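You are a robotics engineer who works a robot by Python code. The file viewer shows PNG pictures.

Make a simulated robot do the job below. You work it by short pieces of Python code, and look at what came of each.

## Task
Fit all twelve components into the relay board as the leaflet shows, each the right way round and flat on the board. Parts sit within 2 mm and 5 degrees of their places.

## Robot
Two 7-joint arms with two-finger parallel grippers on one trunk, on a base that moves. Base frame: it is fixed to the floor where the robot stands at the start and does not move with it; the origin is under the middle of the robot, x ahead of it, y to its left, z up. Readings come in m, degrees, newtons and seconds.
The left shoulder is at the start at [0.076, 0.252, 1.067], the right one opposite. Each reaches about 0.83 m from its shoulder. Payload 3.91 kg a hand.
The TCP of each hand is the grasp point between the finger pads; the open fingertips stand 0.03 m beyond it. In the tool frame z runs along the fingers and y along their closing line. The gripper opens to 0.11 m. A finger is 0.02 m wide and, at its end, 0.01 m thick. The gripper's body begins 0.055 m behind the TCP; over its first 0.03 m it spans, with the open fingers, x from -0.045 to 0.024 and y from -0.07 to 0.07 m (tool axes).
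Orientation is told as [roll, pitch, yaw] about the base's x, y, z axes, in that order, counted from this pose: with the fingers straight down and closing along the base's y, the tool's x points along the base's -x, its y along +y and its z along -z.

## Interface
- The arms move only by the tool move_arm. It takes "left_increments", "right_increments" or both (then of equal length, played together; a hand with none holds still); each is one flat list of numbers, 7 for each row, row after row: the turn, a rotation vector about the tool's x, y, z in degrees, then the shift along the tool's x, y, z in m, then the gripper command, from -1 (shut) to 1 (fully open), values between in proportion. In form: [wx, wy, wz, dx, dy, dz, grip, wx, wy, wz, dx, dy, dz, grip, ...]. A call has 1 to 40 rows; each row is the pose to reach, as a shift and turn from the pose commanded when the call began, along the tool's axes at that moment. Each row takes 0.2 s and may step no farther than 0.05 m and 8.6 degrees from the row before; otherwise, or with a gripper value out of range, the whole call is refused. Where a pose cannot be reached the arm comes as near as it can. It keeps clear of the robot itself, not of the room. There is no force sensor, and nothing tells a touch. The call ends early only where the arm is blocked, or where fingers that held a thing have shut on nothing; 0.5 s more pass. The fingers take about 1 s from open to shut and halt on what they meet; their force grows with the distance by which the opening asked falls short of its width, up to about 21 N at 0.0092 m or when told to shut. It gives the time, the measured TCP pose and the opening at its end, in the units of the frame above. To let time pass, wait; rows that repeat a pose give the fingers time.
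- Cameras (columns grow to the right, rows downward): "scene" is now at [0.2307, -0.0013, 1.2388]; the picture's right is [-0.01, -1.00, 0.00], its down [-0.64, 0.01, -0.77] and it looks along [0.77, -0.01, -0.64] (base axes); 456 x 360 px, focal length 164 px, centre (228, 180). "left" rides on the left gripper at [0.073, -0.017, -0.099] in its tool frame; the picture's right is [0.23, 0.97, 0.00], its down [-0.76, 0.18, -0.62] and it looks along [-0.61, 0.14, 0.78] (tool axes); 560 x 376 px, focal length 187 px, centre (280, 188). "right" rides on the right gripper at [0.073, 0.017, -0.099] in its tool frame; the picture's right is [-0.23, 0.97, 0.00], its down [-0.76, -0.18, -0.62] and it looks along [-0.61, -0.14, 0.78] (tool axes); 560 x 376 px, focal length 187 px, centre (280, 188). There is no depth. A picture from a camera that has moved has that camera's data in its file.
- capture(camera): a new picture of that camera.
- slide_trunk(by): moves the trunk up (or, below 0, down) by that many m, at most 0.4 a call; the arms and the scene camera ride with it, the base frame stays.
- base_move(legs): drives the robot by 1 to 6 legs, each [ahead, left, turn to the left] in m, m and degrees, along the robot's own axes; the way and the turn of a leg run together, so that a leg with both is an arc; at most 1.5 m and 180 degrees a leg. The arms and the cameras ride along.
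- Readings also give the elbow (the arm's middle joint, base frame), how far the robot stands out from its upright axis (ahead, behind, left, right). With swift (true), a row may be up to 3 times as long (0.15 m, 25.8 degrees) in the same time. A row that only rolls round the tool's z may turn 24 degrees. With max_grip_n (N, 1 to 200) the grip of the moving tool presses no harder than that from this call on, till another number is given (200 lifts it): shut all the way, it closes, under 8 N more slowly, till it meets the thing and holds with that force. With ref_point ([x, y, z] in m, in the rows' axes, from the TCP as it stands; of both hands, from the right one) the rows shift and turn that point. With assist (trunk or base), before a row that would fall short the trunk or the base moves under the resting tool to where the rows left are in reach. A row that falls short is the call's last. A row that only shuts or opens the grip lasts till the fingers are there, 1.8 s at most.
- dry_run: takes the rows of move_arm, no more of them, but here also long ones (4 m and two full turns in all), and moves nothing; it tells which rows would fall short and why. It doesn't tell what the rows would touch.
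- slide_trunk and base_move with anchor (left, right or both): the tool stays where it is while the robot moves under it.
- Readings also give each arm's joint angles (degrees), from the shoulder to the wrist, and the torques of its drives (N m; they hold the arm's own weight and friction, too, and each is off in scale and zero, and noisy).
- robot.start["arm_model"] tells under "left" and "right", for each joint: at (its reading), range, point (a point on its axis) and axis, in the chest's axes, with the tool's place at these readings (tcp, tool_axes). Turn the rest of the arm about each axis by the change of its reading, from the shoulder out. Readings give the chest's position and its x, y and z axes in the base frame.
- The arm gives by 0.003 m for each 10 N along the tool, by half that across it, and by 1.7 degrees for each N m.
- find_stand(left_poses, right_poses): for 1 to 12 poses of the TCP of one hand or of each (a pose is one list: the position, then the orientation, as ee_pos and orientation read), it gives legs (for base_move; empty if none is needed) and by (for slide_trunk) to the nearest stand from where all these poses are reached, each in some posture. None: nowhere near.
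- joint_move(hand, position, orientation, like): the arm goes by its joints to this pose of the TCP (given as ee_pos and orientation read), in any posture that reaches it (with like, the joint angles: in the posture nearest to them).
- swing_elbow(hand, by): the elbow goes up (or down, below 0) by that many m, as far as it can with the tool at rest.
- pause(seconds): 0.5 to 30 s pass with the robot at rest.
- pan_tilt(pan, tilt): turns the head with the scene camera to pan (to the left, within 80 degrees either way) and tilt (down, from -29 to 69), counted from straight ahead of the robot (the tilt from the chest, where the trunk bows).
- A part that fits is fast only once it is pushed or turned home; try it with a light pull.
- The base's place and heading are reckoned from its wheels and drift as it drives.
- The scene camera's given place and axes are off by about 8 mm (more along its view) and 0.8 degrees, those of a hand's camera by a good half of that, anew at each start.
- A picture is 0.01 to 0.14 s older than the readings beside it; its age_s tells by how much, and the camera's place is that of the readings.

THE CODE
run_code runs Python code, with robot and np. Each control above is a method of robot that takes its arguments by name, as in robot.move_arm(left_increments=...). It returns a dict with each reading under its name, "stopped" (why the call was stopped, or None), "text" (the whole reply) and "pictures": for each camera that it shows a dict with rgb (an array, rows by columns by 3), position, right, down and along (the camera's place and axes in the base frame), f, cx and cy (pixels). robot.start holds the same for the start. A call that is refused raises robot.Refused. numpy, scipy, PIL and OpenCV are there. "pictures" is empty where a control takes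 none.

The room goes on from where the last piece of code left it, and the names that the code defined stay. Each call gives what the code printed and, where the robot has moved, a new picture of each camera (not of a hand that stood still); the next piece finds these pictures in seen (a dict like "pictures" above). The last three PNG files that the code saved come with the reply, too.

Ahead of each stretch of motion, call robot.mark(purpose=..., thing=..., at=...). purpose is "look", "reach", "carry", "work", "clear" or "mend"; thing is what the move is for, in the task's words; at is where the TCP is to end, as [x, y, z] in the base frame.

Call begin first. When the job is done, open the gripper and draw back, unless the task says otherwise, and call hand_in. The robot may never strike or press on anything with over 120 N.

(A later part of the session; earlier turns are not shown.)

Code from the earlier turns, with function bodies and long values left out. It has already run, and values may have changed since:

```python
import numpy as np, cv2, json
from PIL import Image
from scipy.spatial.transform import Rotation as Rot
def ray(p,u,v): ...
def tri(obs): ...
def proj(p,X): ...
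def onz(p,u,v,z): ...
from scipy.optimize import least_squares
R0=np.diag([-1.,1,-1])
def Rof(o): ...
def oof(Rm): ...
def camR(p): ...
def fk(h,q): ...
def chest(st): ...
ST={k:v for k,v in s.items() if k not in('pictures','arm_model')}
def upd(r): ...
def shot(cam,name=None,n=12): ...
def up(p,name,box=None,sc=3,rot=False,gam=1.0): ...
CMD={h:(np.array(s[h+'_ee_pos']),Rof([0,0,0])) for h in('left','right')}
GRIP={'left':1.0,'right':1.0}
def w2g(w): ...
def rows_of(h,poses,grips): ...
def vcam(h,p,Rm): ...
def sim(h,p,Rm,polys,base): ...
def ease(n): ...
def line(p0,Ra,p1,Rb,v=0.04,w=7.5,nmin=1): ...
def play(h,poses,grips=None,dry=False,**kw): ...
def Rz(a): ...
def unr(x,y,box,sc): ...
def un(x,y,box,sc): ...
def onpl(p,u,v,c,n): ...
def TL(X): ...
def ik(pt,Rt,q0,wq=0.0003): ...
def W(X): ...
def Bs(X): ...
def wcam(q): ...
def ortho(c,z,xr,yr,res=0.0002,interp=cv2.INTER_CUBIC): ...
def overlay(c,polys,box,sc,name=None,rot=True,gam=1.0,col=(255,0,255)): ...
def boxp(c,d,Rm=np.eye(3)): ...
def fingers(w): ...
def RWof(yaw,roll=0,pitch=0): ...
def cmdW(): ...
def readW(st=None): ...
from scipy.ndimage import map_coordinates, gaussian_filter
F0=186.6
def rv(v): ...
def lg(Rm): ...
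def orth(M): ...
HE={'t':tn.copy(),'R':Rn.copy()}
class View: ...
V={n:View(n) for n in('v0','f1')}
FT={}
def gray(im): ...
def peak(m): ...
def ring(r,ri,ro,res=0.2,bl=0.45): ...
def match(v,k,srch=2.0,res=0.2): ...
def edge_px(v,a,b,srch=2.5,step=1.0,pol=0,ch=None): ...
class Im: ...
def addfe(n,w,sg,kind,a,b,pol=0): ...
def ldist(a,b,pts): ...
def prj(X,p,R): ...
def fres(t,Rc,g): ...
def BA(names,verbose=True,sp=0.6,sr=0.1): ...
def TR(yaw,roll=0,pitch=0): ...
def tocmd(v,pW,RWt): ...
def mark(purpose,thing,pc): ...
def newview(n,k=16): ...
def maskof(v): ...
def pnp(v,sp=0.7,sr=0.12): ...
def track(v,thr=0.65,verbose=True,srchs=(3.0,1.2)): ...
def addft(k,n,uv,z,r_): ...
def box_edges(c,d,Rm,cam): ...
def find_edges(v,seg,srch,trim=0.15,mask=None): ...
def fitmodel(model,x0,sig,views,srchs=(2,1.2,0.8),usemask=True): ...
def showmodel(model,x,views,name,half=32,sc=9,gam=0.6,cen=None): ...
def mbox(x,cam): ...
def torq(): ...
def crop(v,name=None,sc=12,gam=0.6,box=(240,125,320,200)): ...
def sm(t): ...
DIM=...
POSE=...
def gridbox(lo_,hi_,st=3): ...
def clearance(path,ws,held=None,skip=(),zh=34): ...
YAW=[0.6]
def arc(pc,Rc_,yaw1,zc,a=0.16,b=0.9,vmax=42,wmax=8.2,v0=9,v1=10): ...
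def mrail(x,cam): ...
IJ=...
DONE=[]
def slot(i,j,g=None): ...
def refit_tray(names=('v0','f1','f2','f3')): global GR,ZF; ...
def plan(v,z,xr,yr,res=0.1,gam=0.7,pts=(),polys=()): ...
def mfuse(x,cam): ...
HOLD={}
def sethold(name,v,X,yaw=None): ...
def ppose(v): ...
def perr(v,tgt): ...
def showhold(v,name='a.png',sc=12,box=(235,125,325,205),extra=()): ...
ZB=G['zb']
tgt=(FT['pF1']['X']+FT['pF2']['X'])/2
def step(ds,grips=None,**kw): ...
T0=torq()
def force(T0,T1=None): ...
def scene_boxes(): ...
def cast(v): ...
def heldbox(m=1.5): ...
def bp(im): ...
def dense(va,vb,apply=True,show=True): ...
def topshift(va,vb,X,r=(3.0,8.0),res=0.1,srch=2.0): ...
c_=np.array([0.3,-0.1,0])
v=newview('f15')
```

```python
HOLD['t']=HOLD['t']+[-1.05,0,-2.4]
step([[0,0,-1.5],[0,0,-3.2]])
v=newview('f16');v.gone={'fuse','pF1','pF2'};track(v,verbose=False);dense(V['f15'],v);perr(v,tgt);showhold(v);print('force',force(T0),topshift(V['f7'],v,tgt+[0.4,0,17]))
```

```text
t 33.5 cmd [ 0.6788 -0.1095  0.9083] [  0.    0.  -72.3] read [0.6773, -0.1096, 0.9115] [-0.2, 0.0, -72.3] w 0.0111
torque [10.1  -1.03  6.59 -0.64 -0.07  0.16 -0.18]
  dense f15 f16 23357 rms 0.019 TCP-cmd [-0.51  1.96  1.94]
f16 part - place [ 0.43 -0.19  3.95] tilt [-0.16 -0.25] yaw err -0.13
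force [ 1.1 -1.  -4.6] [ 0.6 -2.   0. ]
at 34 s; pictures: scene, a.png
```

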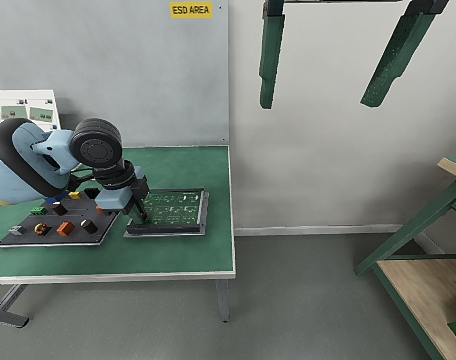

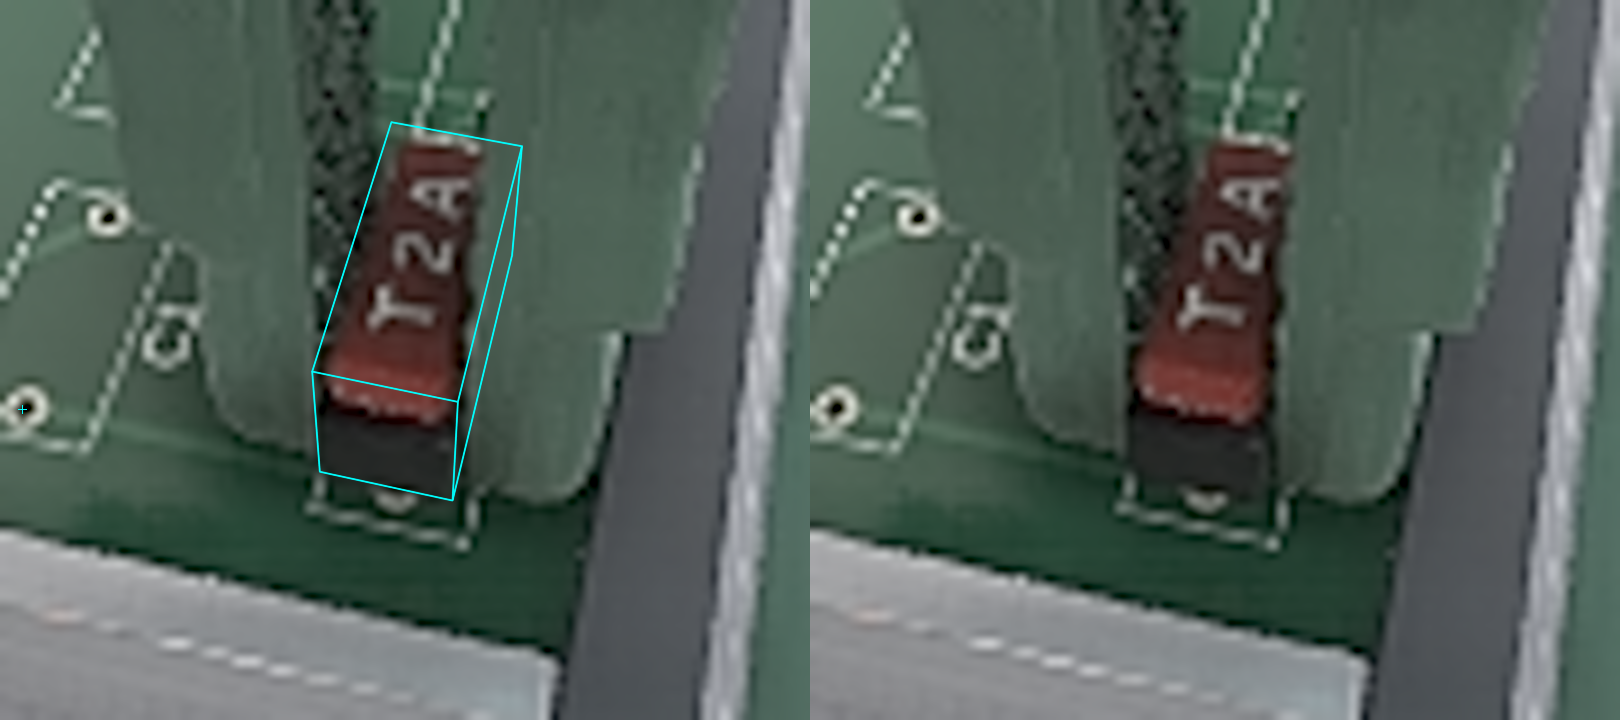

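```python
from scipy.ndimage import spline_filter
def inhand(va,t_a,boxes,vb,t_b,sig=(5,0.3,5,1,5,0.7),show=None,grow=1):
    "pose of the held part in vb (tool frame) from its look in va, where its origin is t_a"
    u,w_=np.meshgrid(np.arange(230,335)+.5,np.arange(120,225)+.5);D=np.stack([(u-280)/F0,(w_-188)/F0,np.ones_like(u)],-1)@HE['R'].T@R0;o0=(HE['t']-t_a)@R0;best=np.full(u.shape,np.inf)
    for c,d in boxes:
        o=o0-c;d=np.array(d,float);t1=(-d/2-o)/D;t2=(d/2-o)/D;a=np.minimum(t1,t2).max(-1);b=np.maximum(t1,t2).min(-1);best=np.where(a<b,np.minimum(best,a),best)
    ok=np.isfinite(best)
    from scipy.ndimage import distance_transform_edt
    dd,ix=distance_transform_edt(~ok,return_indices=True);best=best[ix[0],ix[1]];ok=dd<=grow
    m=np.zeros((376,560),np.uint8);P_=np.array([[x,-(va.w/2-1+y),z] for x in(-10,10) for y in(0,11) for z in(30,-50)]);cv2.fillConvexPoly(m,cv2.convexHull(prj(P_,HE['t'],HE['R']).round().astype(np.int32)),1)
    ok&=m[120:225,230:335]==0;X=(o0+D*best[...,None])[ok]
    pre=lambda im:[gaussian_filter(np.sqrt(im[...,c].astype(float)+5),0.7) for c in range(2)]
    A_=[c[120:225,230:335][ok] for c in pre(va.img)];Bc=[spline_filter(c) for c in pre(vb.img)]
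    def f(x):
        uv=prj(t_b+x[:3]+X@rv(x[3:6]).T@R0,HE['t'],HE['R'])-.5;wt=1-map_coordinates(m.astype(float),[uv[:,1],uv[:,0]],order=1)*0
        return np.r_[np.concatenate([(map_coordinates(b,[uv[:,1],uv[:,0]],prefilter=False)*(1+x[6+c])-a)/0.8 for c,(a,b) in enumerate(zip(A_,Bc))]),x[:6]/sig]
    o=least_squares(f,np.zeros(8),loss='soft_l1');sd=np.sqrt(np.diag(np.linalg.inv(o.jac.T@o.jac)))
    print(va.name,vb.name,'t',(t_b+o.x[:3]).round(2),'rot',o.x[3:6].round(2),'sd',sd[:6].round(2),'rms',o.fun.std().round(2));return t_b+o.x[:3],o.x[3:6]
FB=[(np.array([0,0,5.]),(26.5,11.8,10)),(np.array([0,0,13.25]),(24,10,6.5))];t6=np.array([-0.7522,0.1322,33.7428])
for a in('f6','f9','f5','f11'):
    for b,t_ in(('f13',t6-[0,0,1.5]),('f15',HOLD['t']),('f16',HOLD['t'])):
        t_,ro=inhand(V[a],t6,FB,V[b],t_,grow=0);p,R_=V[b].tcp()
        print('    lead tips',[(p+R_@(t_+R0@rv(ro)@[s_*11,0,-5])-tgt-[0,-s_*11,0]).round(2) for s_ in(-1,1)])
```

```text
f6 f13 t [-1.56  0.36 33.26] rot [-0.25 -0.39  0.08] sd [0.47 0.19 0.58 0.59 0.75 0.38] rms 0.34
    lead tips [array([-0.36, -0.88, -4.28]), array([-0.3 , -0.88, -4.02])]
f6 f15 t [-1.06  0.14 29.06] rot [0.62 1.25 0.42] sd [0.48 0.19 0.55 0.63 0.68 0.38] rms 0.4
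    lead tips [array([0.26, 0.68, 0.7 ]), array([0.45, 0.69, 0.29])]
f6 f16 t [-0.89  0.23 29.01] rot [0.71 1.73 0.32] sd [0.42 0.2  0.5  0.65 0.57 0.37] rms 0.4
    lead tips [array([0.5 , 0.76, 0.06]), array([ 0.66,  0.76, -0.5 ])]
f9 f13 t [-1.49  0.44 33.23] rot [ 0.08 -0.23  0.05] sd [0.48 0.2  0.59 0.58 0.74 0.38] rms 0.33
    lead tips [array([-0.25, -0.79, -4.22]), array([-0.2 , -0.79, -4.03])]
f9 f15 t [-1.09  0.14 29.09] rot [0.63 1.21 0.38] sd [0.48 0.19 0.55 0.63 0.69 0.37] rms 0.4
    lead tips [array([0.27, 0.65, 0.66]), array([0.44, 0.65, 0.26])]
f9 f16 t [-0.93  0.23 29.04] rot [0.72 1.68 0.28] sd [0.42 0.2  0.5  0.65 0.57 0.37] rms 0.41
    lead tips [array([0.51, 0.72, 0.03]), array([ 0.65,  0.72, -0.52])]
f5 f13 t [-1.51  0.4  33.16] rot [-0.16 -0.41  0.19] sd [0.47 0.19 0.58 0.56 0.76 0.39] rms 0.36
    lead tips [array([-0.34, -0.83, -4.19]), array([-0.24, -0.82, -3.93])]
f5 f15 t [-1.19  0.23 28.99] rot [0.9  0.66 0.45] sd [0.47 0.2  0.54 0.67 0.67 0.38] rms 0.4
    lead tips [array([0.37, 0.5 , 0.66]), array([0.57, 0.5 , 0.48])]
f5 f16 t [-0.98  0.31 28.94] rot [0.99 1.26 0.35] sd [0.43 0.22 0.5  0.7  0.57 0.37] rms 0.39
    lead tips [array([0.6 , 0.62, 0.05]), array([ 0.78,  0.63, -0.34])]
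f11 f13 t [-1.71  0.32 33.51] rot [-0.4  -0.36 -0.02] sd [0.47 0.19 0.58 0.57 0.74 0.38] rms 0.33
    lead tips [array([-0.39, -1.02, -4.53]), array([-0.37, -1.02, -4.29])]
f11 f15 t [-1.67  0.23 29.63] rot [0.68 0.5  0.24] sd [0.49 0.21 0.55 0.67 0.71 0.37] rms 0.44
    lead tips [array([ 0.39,  0.01, -0.01]), array([ 0.51,  0.01, -0.14])]
f11 f16 t [-1.46  0.34 29.58] rot [0.84 1.09 0.18] sd [0.47 0.22 0.53 0.72 0.63 0.37] rms 0.45
    lead tips [array([ 0.64,  0.13, -0.63]), array([ 0.75,  0.13, -0.95])]
at 34 s; pictures: none, as the robot has not moved
```

```python
HOLD['t']=np.array([-0.9,0.28,29.0])
step([[0,0,3.0],[-0.6,-0.6,3.6]])
v=newview('f17');v.gone={'fuse','pF1','pF2'};track(v,verbose=False);perr(v,tgt);dense(V['f16'],v);perr(V['f16'],tgt);perr(v,tgt);showhold(v);print('force',force(T0))
Image.fromarray(np.hstack([up(V[n].img,None,(268,136,296,160),20,True,.55) for n in('f5','f15','f17')])).save('b.png')
```

```text
t 34.1 cmd [ 0.6784 -0.1102  0.9119] [  0.    0.  -72.3] read [0.6765, -0.1099, 0.9115] [-0.3, 0.1, -72.3] w 0.0111
torque [12.34 -1.7   8.12 -1.1   0.03 -0.1  -0.08]
f17 part - place [ 0.96 -0.62  5.48] tilt [-0.34 -0.11] yaw err -0.1
  dense f16 f17 23290 rms 0.025 TCP-cmd [ 0.14  1.51 -0.77]
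f16 part - place [0.58 0.62 4.79] tilt [-0.16 -0.25] yaw err -0.13
f17 part - place [ 0.56 -0.38  5.68] tilt [-0.29 -0.18] yaw err -0.18
force [ 1.9 -1.9  0.1]
at 34 s; pictures: scene, a.png, b.png
```

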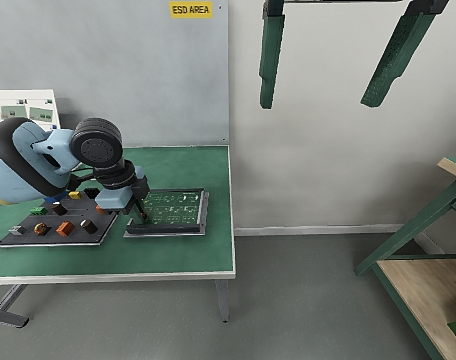

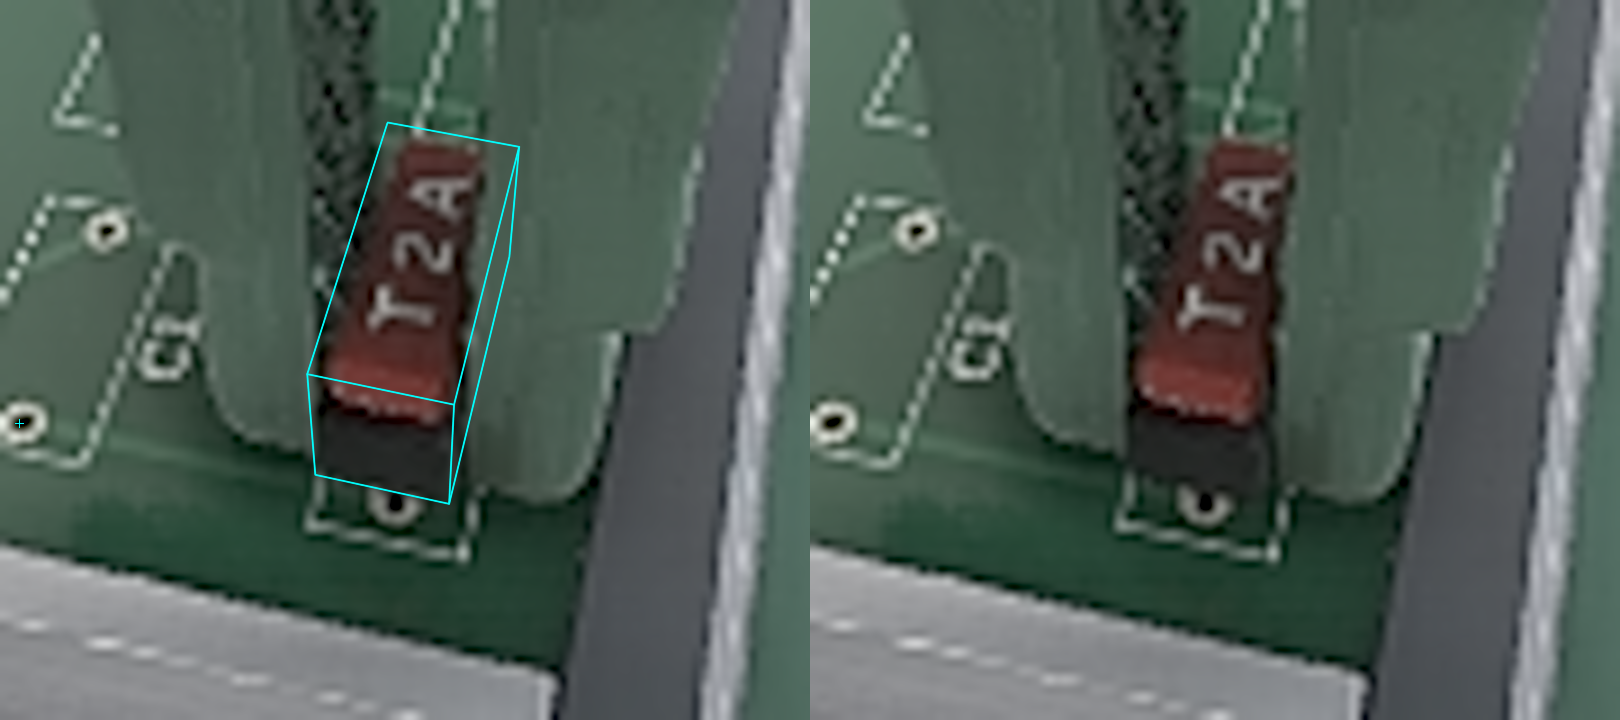

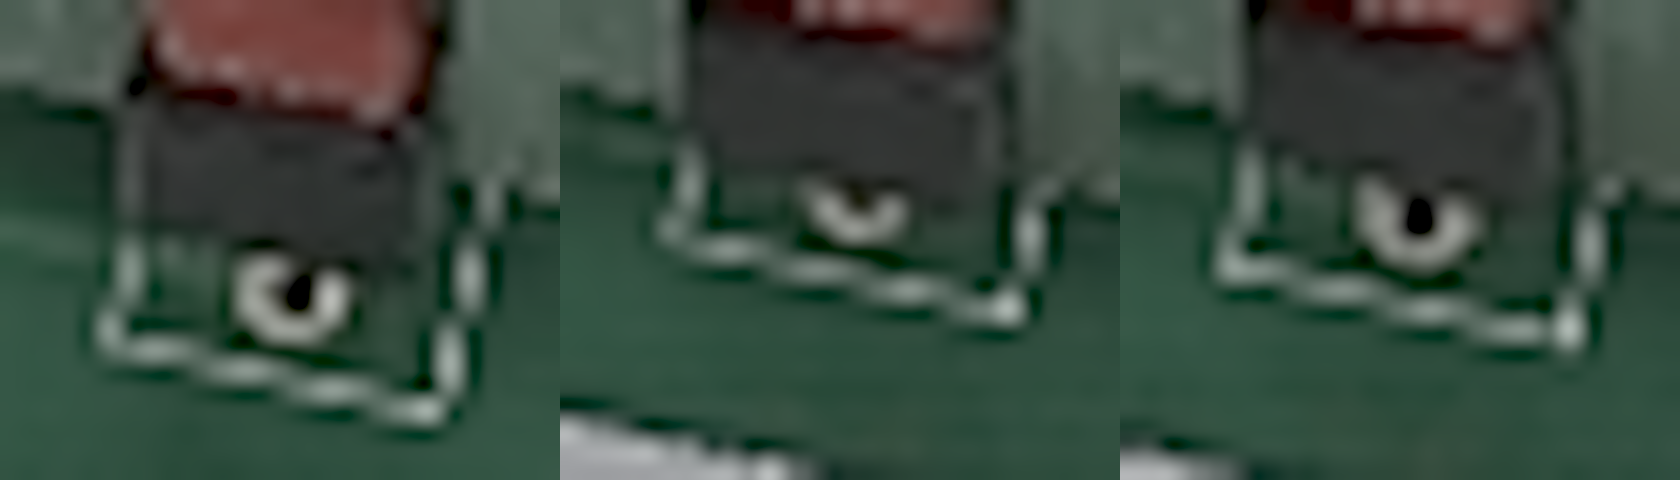

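```python
step([[-0.5,0.2,0],[-0.5,0.2,-0.8],[-0.5,0.2,-2.2],[-0.5,0.2,-4.0]])
v=newview('f18');v.gone={'fuse','pF1','pF2'};track(v,verbose=False);perr(v,tgt);dense(V['f17'],v);perr(v,tgt);showhold(v);print('force',force(T0),topshift(V['f7'],v,tgt+[0.4,0,17]))
```

```text
t 35.2 cmd [ 0.6778 -0.1102  0.9079] [  0.    0.  -72.3] read [0.6763, -0.1082, 0.91] [-0.2, 0.1, -72.3] w 0.0111
torque [11.   -1.    7.48 -0.29  0.04  0.17 -0.09]
f18 part - place [ 0.13 -0.19  3.4 ] tilt [-0.3  -0.11] yaw err -0.1
  dense f17 f18 23258 rms 0.023 TCP-cmd [-0.23  1.63  1.06]
f18 part - place [-0.26 -0.07  3.51] tilt [-0.21 -0.18] yaw err -0.14
force [-0.1 -1.1 -1.8] [-0.4 -2.   0. ]
at 35 s; pictures: scene, a.png
```

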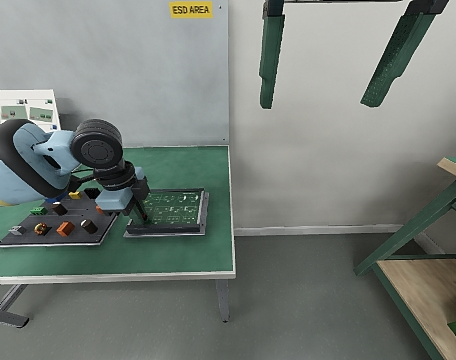

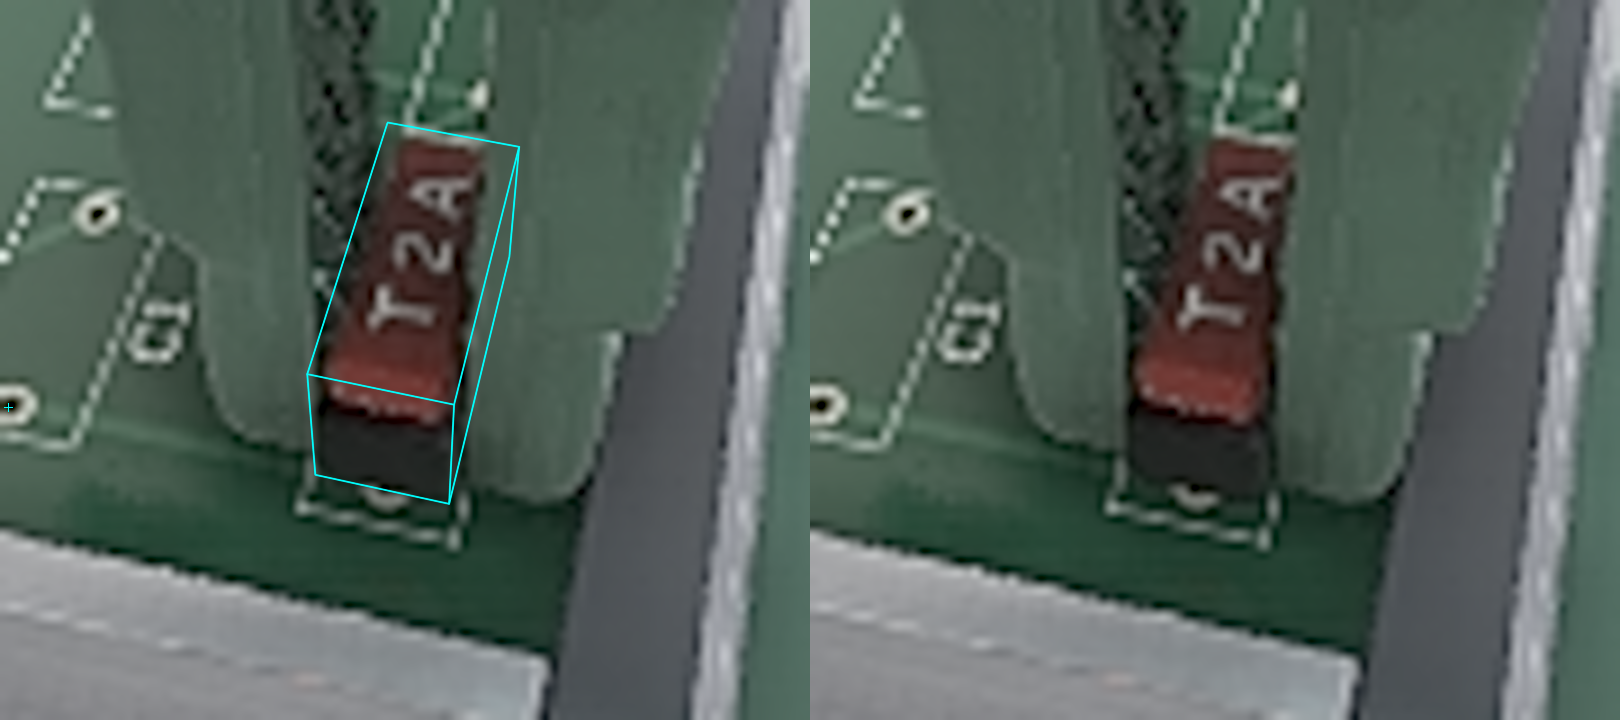

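```python
step([[0.2,0,-0.8],[0.2,0,-1.6]])
v=newview('f19');v.gone={'fuse','pF1','pF2'};track(v,verbose=False);perr(v,tgt);dense(V['f18'],v);perr(v,tgt);showhold(v);print('force',force(T0),topshift(V['f7'],v,tgt+[0.4,0,17],srch=3))
```

```text
t 35.6 cmd [ 0.678  -0.1101  0.9063] [  0.    0.  -72.3] read [0.6763, -0.1082, 0.9099] [-0.2, 0.1, -72.3] w 0.0111
torque [10.27 -0.98  6.78 -0.64 -0.05  0.22 -0.17]
f19 part - place [ 0.11 -0.14  3.47] tilt [-0.29 -0.12] yaw err -0.12
  dense f18 f19 23883 rms 0.009 TCP-cmd [-0.46  1.63  2.62]
f19 part - place [-0.27 -0.07  3.47] tilt [-0.15 -0.2 ] yaw err -0.14
force [ 1.1 -1.  -4.2] [-0.35 -2.33  0.85]
at 36 s; pictures: scene, a.png
```

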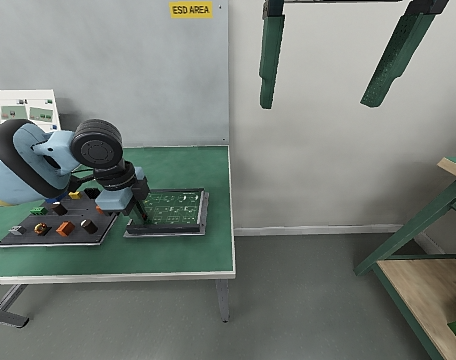

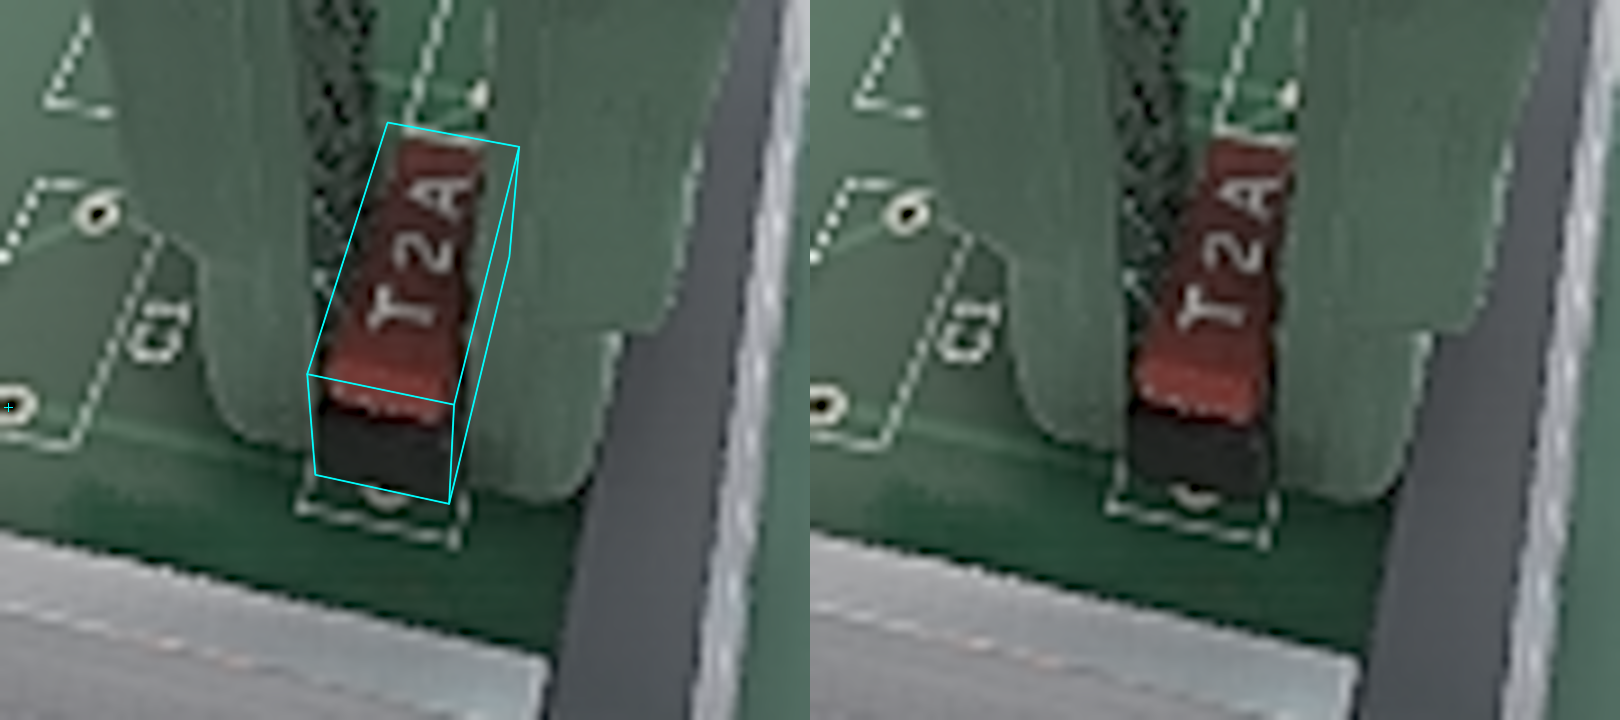

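```python
step([[0,0,1.5],[0,0,2.9],[0,0,2.9]],[-1,-1,w2g(0.0145)])
v=newview('f20');v.gone={'fuse','pF1','pF2'};track(v,verbose=False);perr(v,tgt);dense(V['f7'],v);perr(v,tgt);print('force',force(T0),topshift(V['f7'],v,tgt+[0.4,0,17],srch=3))
Image.fromarray(np.hstack([plan(V[n],ZB,(592,630),(-335,-285),0.06,gam=0.5) for n in ('f7','f20')])).save('a.png')
```

```text
t 36.9 cmd [ 0.678  -0.1101  0.9092] [  0.    0.  -72.3] read [0.677, -0.1103, 0.9095] [0.1, -0.1, -72.3] w 0.0135
torque [10.98 -0.28  7.13 -0.34  0.26 -0.42 -0.15]
f20 part - place [-0.2  -1.21  3.2 ] tilt [ 0.17 -0.05] yaw err -0.11
  dense f7 f20 22787 rms 0.022 TCP-cmd [-0.59  0.64 -0.43]
f20 part - place [-0.23 -1.07  3.32] tilt [ 0.18 -0.2 ] yaw err -0.14
force [-1.7  1.  -1.4] [-0.34  0.32  0.92]
at 37 s; pictures: scene, a.png
```

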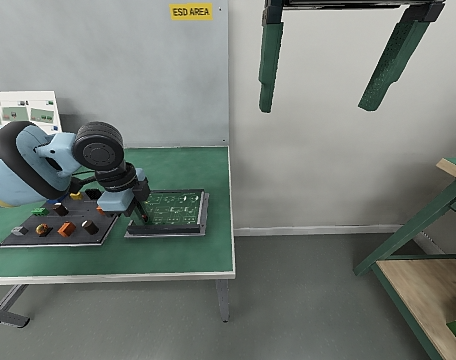

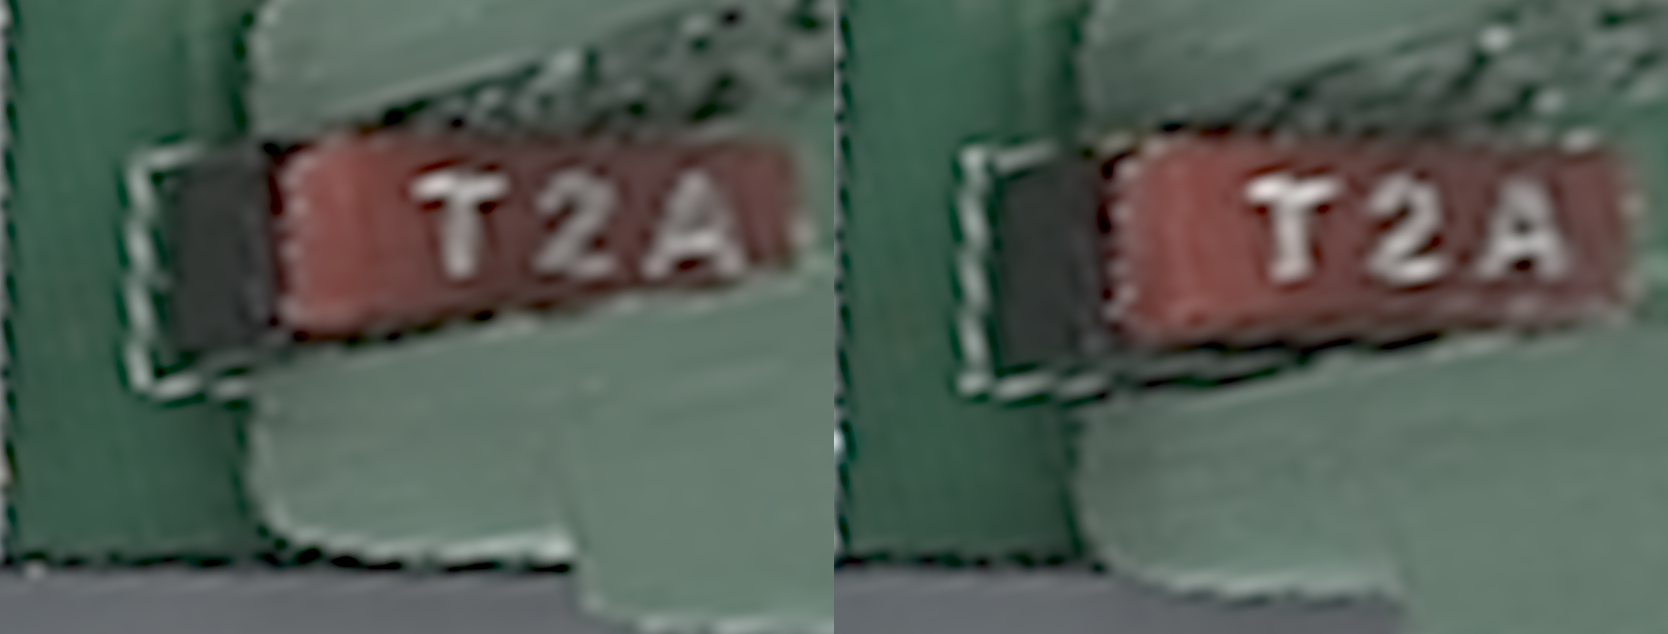

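```python
mark('work','red fuse',CMD['left'][0]+[0,0,0.003])
step([[0.2,0.3,3.6],[0.2,0.3,3.6],[0.2,0.3,3.6],[0.2,0.3,1.2],[0.2,0.3,-1.0]],[w2g(0.0145),w2g(0.0145),-1,-1,-1])
v=newview('f21');v.gone={'fuse','pF1','pF2'};track(v,verbose=False);dense(V['f7'],v);print(v.tcp()[0],'force',force(T0),topshift(V['f7'],v,tgt+[0.4,0,17],srch=3))
Image.fromarray(np.hstack([plan(V[n],ZB,(592,630),(-335,-285),0.06,gam=0.5) for n in ('f7','f21')])).save('a.png')
```

```text
t 38.4 cmd [ 0.6781 -0.1098  0.9082] [  0.    0.  -72.3] read [0.6759, -0.1094, 0.9113] [0.2, -0.1, -72.2] w 0.0111
torque [ 9.57 -1.13  6.22 -0.26 -0.01  0.25 -0.09]
  dense f7 f21 23618 rms 0.025 TCP-cmd [-0.86  1.19  2.54]
[ 612.8674 -307.4269  910.7829] force [ 0.3 -1.4 -5.6] [-0.56  0.24  0.87]
at 38 s; pictures: scene, a.png
```

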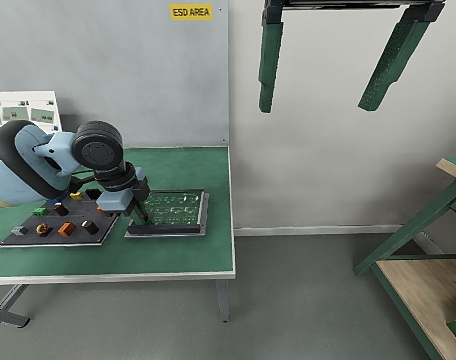

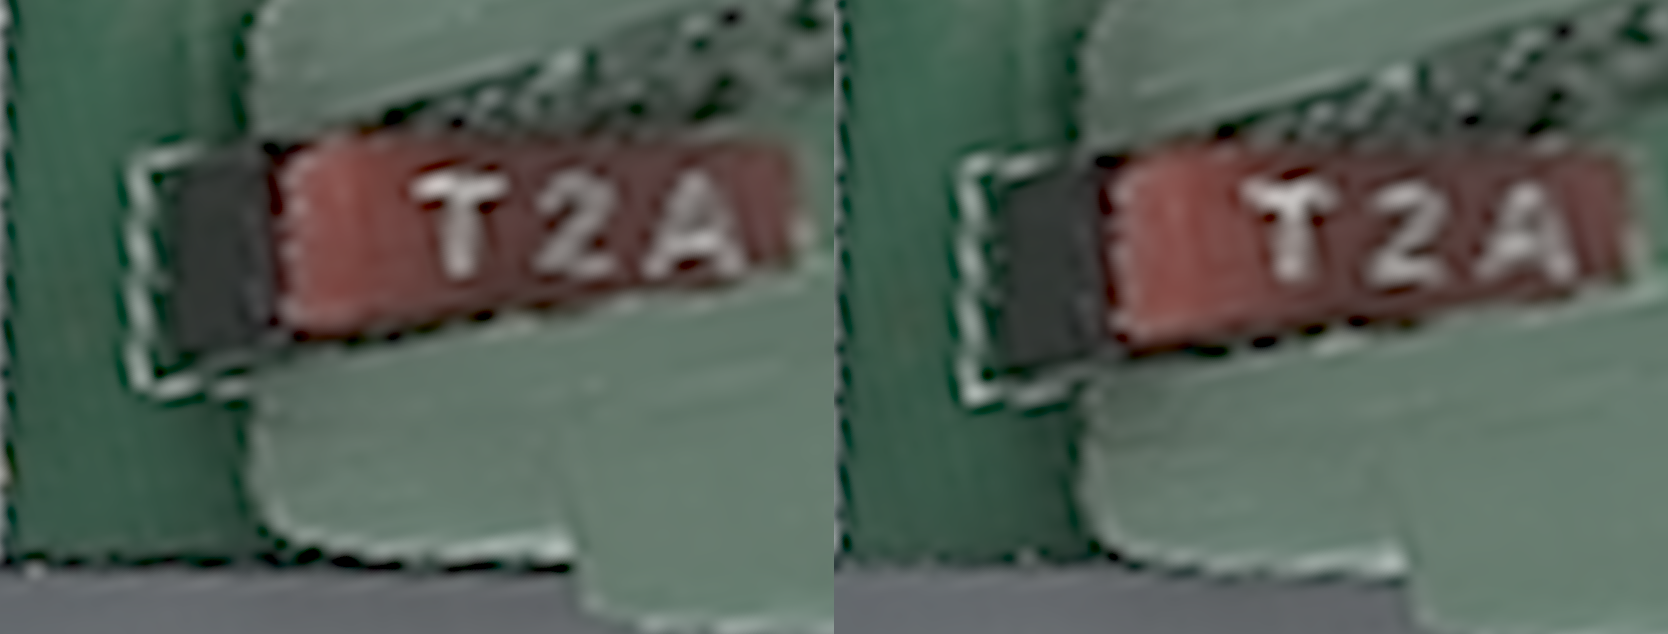

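```python
for k in IJ: POSE[k]=(slot(*IJ[k]),POSE[k][1])
POSE['fuse']=(tgt.copy(),-90);DONE.append('fuse');HOLD['name']=None
GONE={'fuse','pF1','pF2'}
NAME={'fuse':'red fuse','gy':'grey terminal block','ga':'green terminal block','gb':'second green terminal block','ye':'yellow capacitor','oa':'orange relay','ob':'orange relay','ch':'ring choke','bl':'blue transformer','hs':'regulator with heat sink','ca':'electrolytic capacitor','cb':'electrolytic capacitor'}
def release(off,w,thing):
    mark('clear',thing,CMD['left'][0]+[0,0,off/1000])
    return step([[0,0,off],[0,0,off]],[GRIP['left'],w2g(w/1000)])
def reach(k,tip,w,zc,yaw=None,dry=False,off=(0,0,0),a=0.16,b=0.86,wmax=13):
    yaw=POSE[k][1]+0.1 if yaw is None else yaw
    pc=Bs((POSE[k][0]+[0,0,30+tip]+np.array(off))/1000);yaw=yaw+0.15*np.sign(yaw-YAW[0])*(abs(yaw-YAW[0])>5);Rc_=RWof(yaw);w0=ST['left_width']*1000
    for wm in(wmax,8.2):
        path=arc(pc,Rc_,yaw,zc,a=a,b=b,wmax=wm,v0=6,v1=3);n=len(path);ws=[w0+(w-w0)*(i>=3) for i in range(n)]
        cl=clearance(path,ws);tx=play('left',path,dry=True)['text'];print(n,'rows; clearance',cl,tx)
        if dry or tx!='every row is in reach': return False
        mark('reach',NAME[k],pc)
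        try: r=play('left',path,[w2g(x/1000) for x in ws]);YAW[0]=yaw;print(ST['left_joint angles']);return not r.get('stopped')
        except robot.Refused as e: print('refused',e)
def look(n,thr=0.65,srchs=(3.5,1.2),k=16):
    v=newview(n,k);v.gone=set(GONE);v.occ=[np.concatenate(boxp(c+[0,0,DIM[k_][2]/2],np.array(DIM[k_],float),Rz(yw))[:2]) for k_,(c,yw) in POSE.items() if k_ in DONE]
    if HOLD.get('name'): v.held=[heldbox(0.5)]
    track(v,thr,srchs=srchs);return v
release(2.6,17,'red fuse')
if reach('gy',6,32,950):
    v=look('g1');shot('scene','s_g1');overlay(v.cam(),[[FT[k]['X']] for k in v.obs],(60,0,520,230),4,'a.png')
```

```text
t 39.3 cmd [ 0.6781 -0.1098  0.9108] [  0.    0.  -72.3] read [0.6785, -0.1102, 0.912] [0.2, 0.1, -72.2] w 0.0162
torque [11.48 -1.42  7.53  0.62  0.45 -0.22 -0.09]
19 rows; clearance {'gy': 9.1, 'fuse': 2.0} left hand would fall short: row 17, 18, 19 (row 17: joint 7 at its end (1 is at the shoulder); short by 0.005 m and 85.0 degrees; another posture of the arm reaches the last pose; with assist the robot looks for a place from which the rows are in reach)
at 39 s; pictures: scene, left
```

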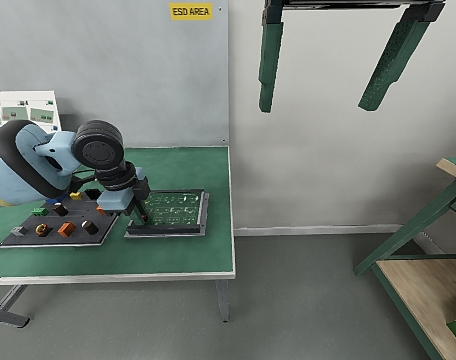

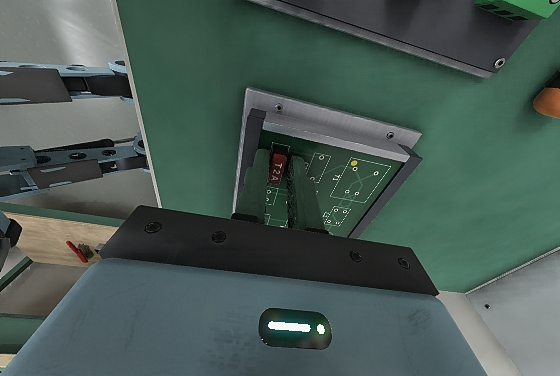

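```python
def rows_of(h,poses,grips):
    p0,Rc=CMD[h];out=[];last=np.zeros(3)
    for (p,Rm),g in zip(poses,grips):
        w_=np.degrees(Rot.from_matrix(Rc.T@Rm).as_rotvec());a=np.linalg.norm(w_)
        if a>90:
            alt=w_*(a-360)/a
            if np.linalg.norm(alt-last)<np.linalg.norm(w_-last): w_=alt
        last=w_;out+=list(w_)+list(Rc.T@(p-p0))+[g]
    return [float(x) for x in out]
v=look('f22');dense(V['f7'],v);print(v.tcp()[0],oof(v.tcp()[1]),force(T0),topshift(V['f7'],v,tgt+[0.4,0,17],srch=3))
Image.fromarray(np.hstack([plan(V[n],ZB,(582,640),(-335,-275),0.07,gam=0.5) for n in ('f21','f22')])).save('a.png')
q=shot('scene','s_f22',20);up(q,'b.png',box=(125,190,185,245),sc=16,gam=.6);
```

```text
f22 11 feat, med px 0.19 {} TCP [ 615.03 -308.17  910.73] [  0.11  -0.05 -89.78] -read [ 1.07  0.95 -1.27] -cmd [ 1.3   0.44 -0.12]
  dense f7 f22 22967 rms 0.026 TCP-cmd [0.78 0.67 0.01]
[ 614.5119 -307.9416  910.8563] [  0.1647  -0.0884 -89.8968] [-3.3 -1.5  0.1] [-0.83 -0.03  0.92]
at 39 s; pictures: a.png, b.png
```

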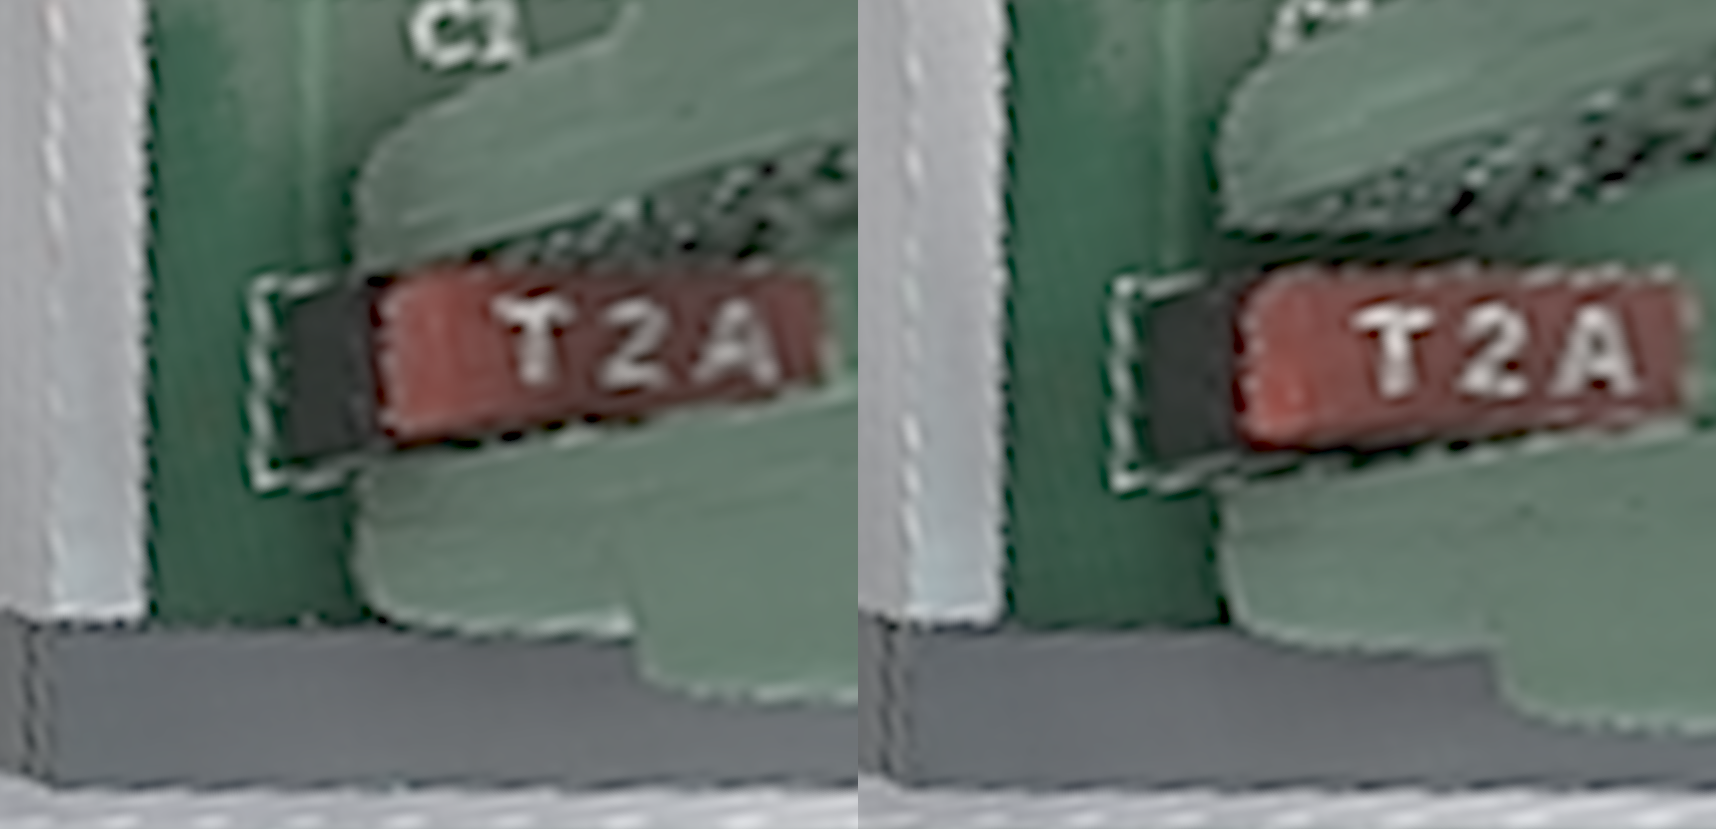

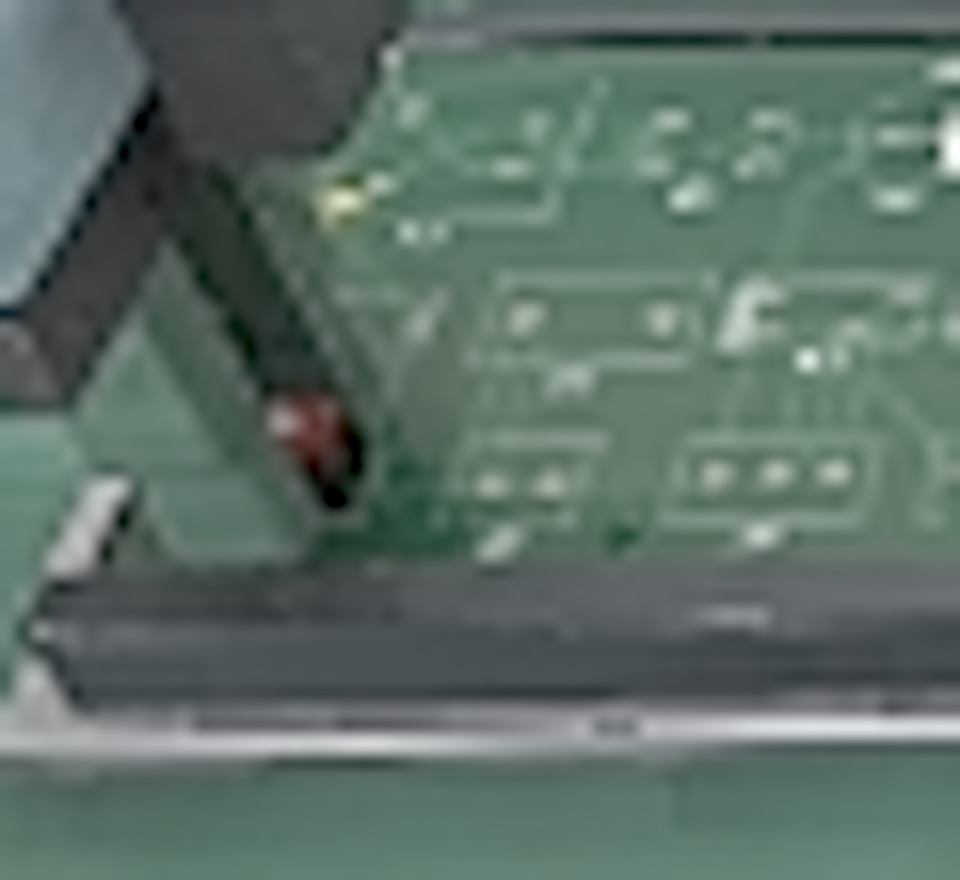

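```python
if reach('gy',7.5,32,950):
    v=look('g1');shot('scene','s_g1');overlay(v.cam(),[[FT[k]['X']] for k in v.obs],(60,0,520,230),4,'a.png')
```

```text
19 rows; clearance {'gy': 9.1, 'fuse': 2.0} every row is in reach
refused row 3 steps farther than a row can; nothing moved
27 rows; clearance {'gy': 9.1, 'fuse': 2.0} every row is in reach
t 45.2 cmd [0.565  0.1826 0.8976] [  0.     0.   107.75] read [0.5648, 0.1835, 0.8967] [-0.1, -0.2, 107.5] w 0.032
[125.5, 80.3, -90.8, 93.1, 90.6, -92.6, 102.8]
g1 5 feat, med px 0.15 {} TCP [595.3    3.87 897.06] [-0.12 -0.22 89.85] -read [ 1.46 -1.3   0.36] -cmd [ 1.51 -0.38 -0.58]
at 45 s; pictures: scene, left, a.png
```

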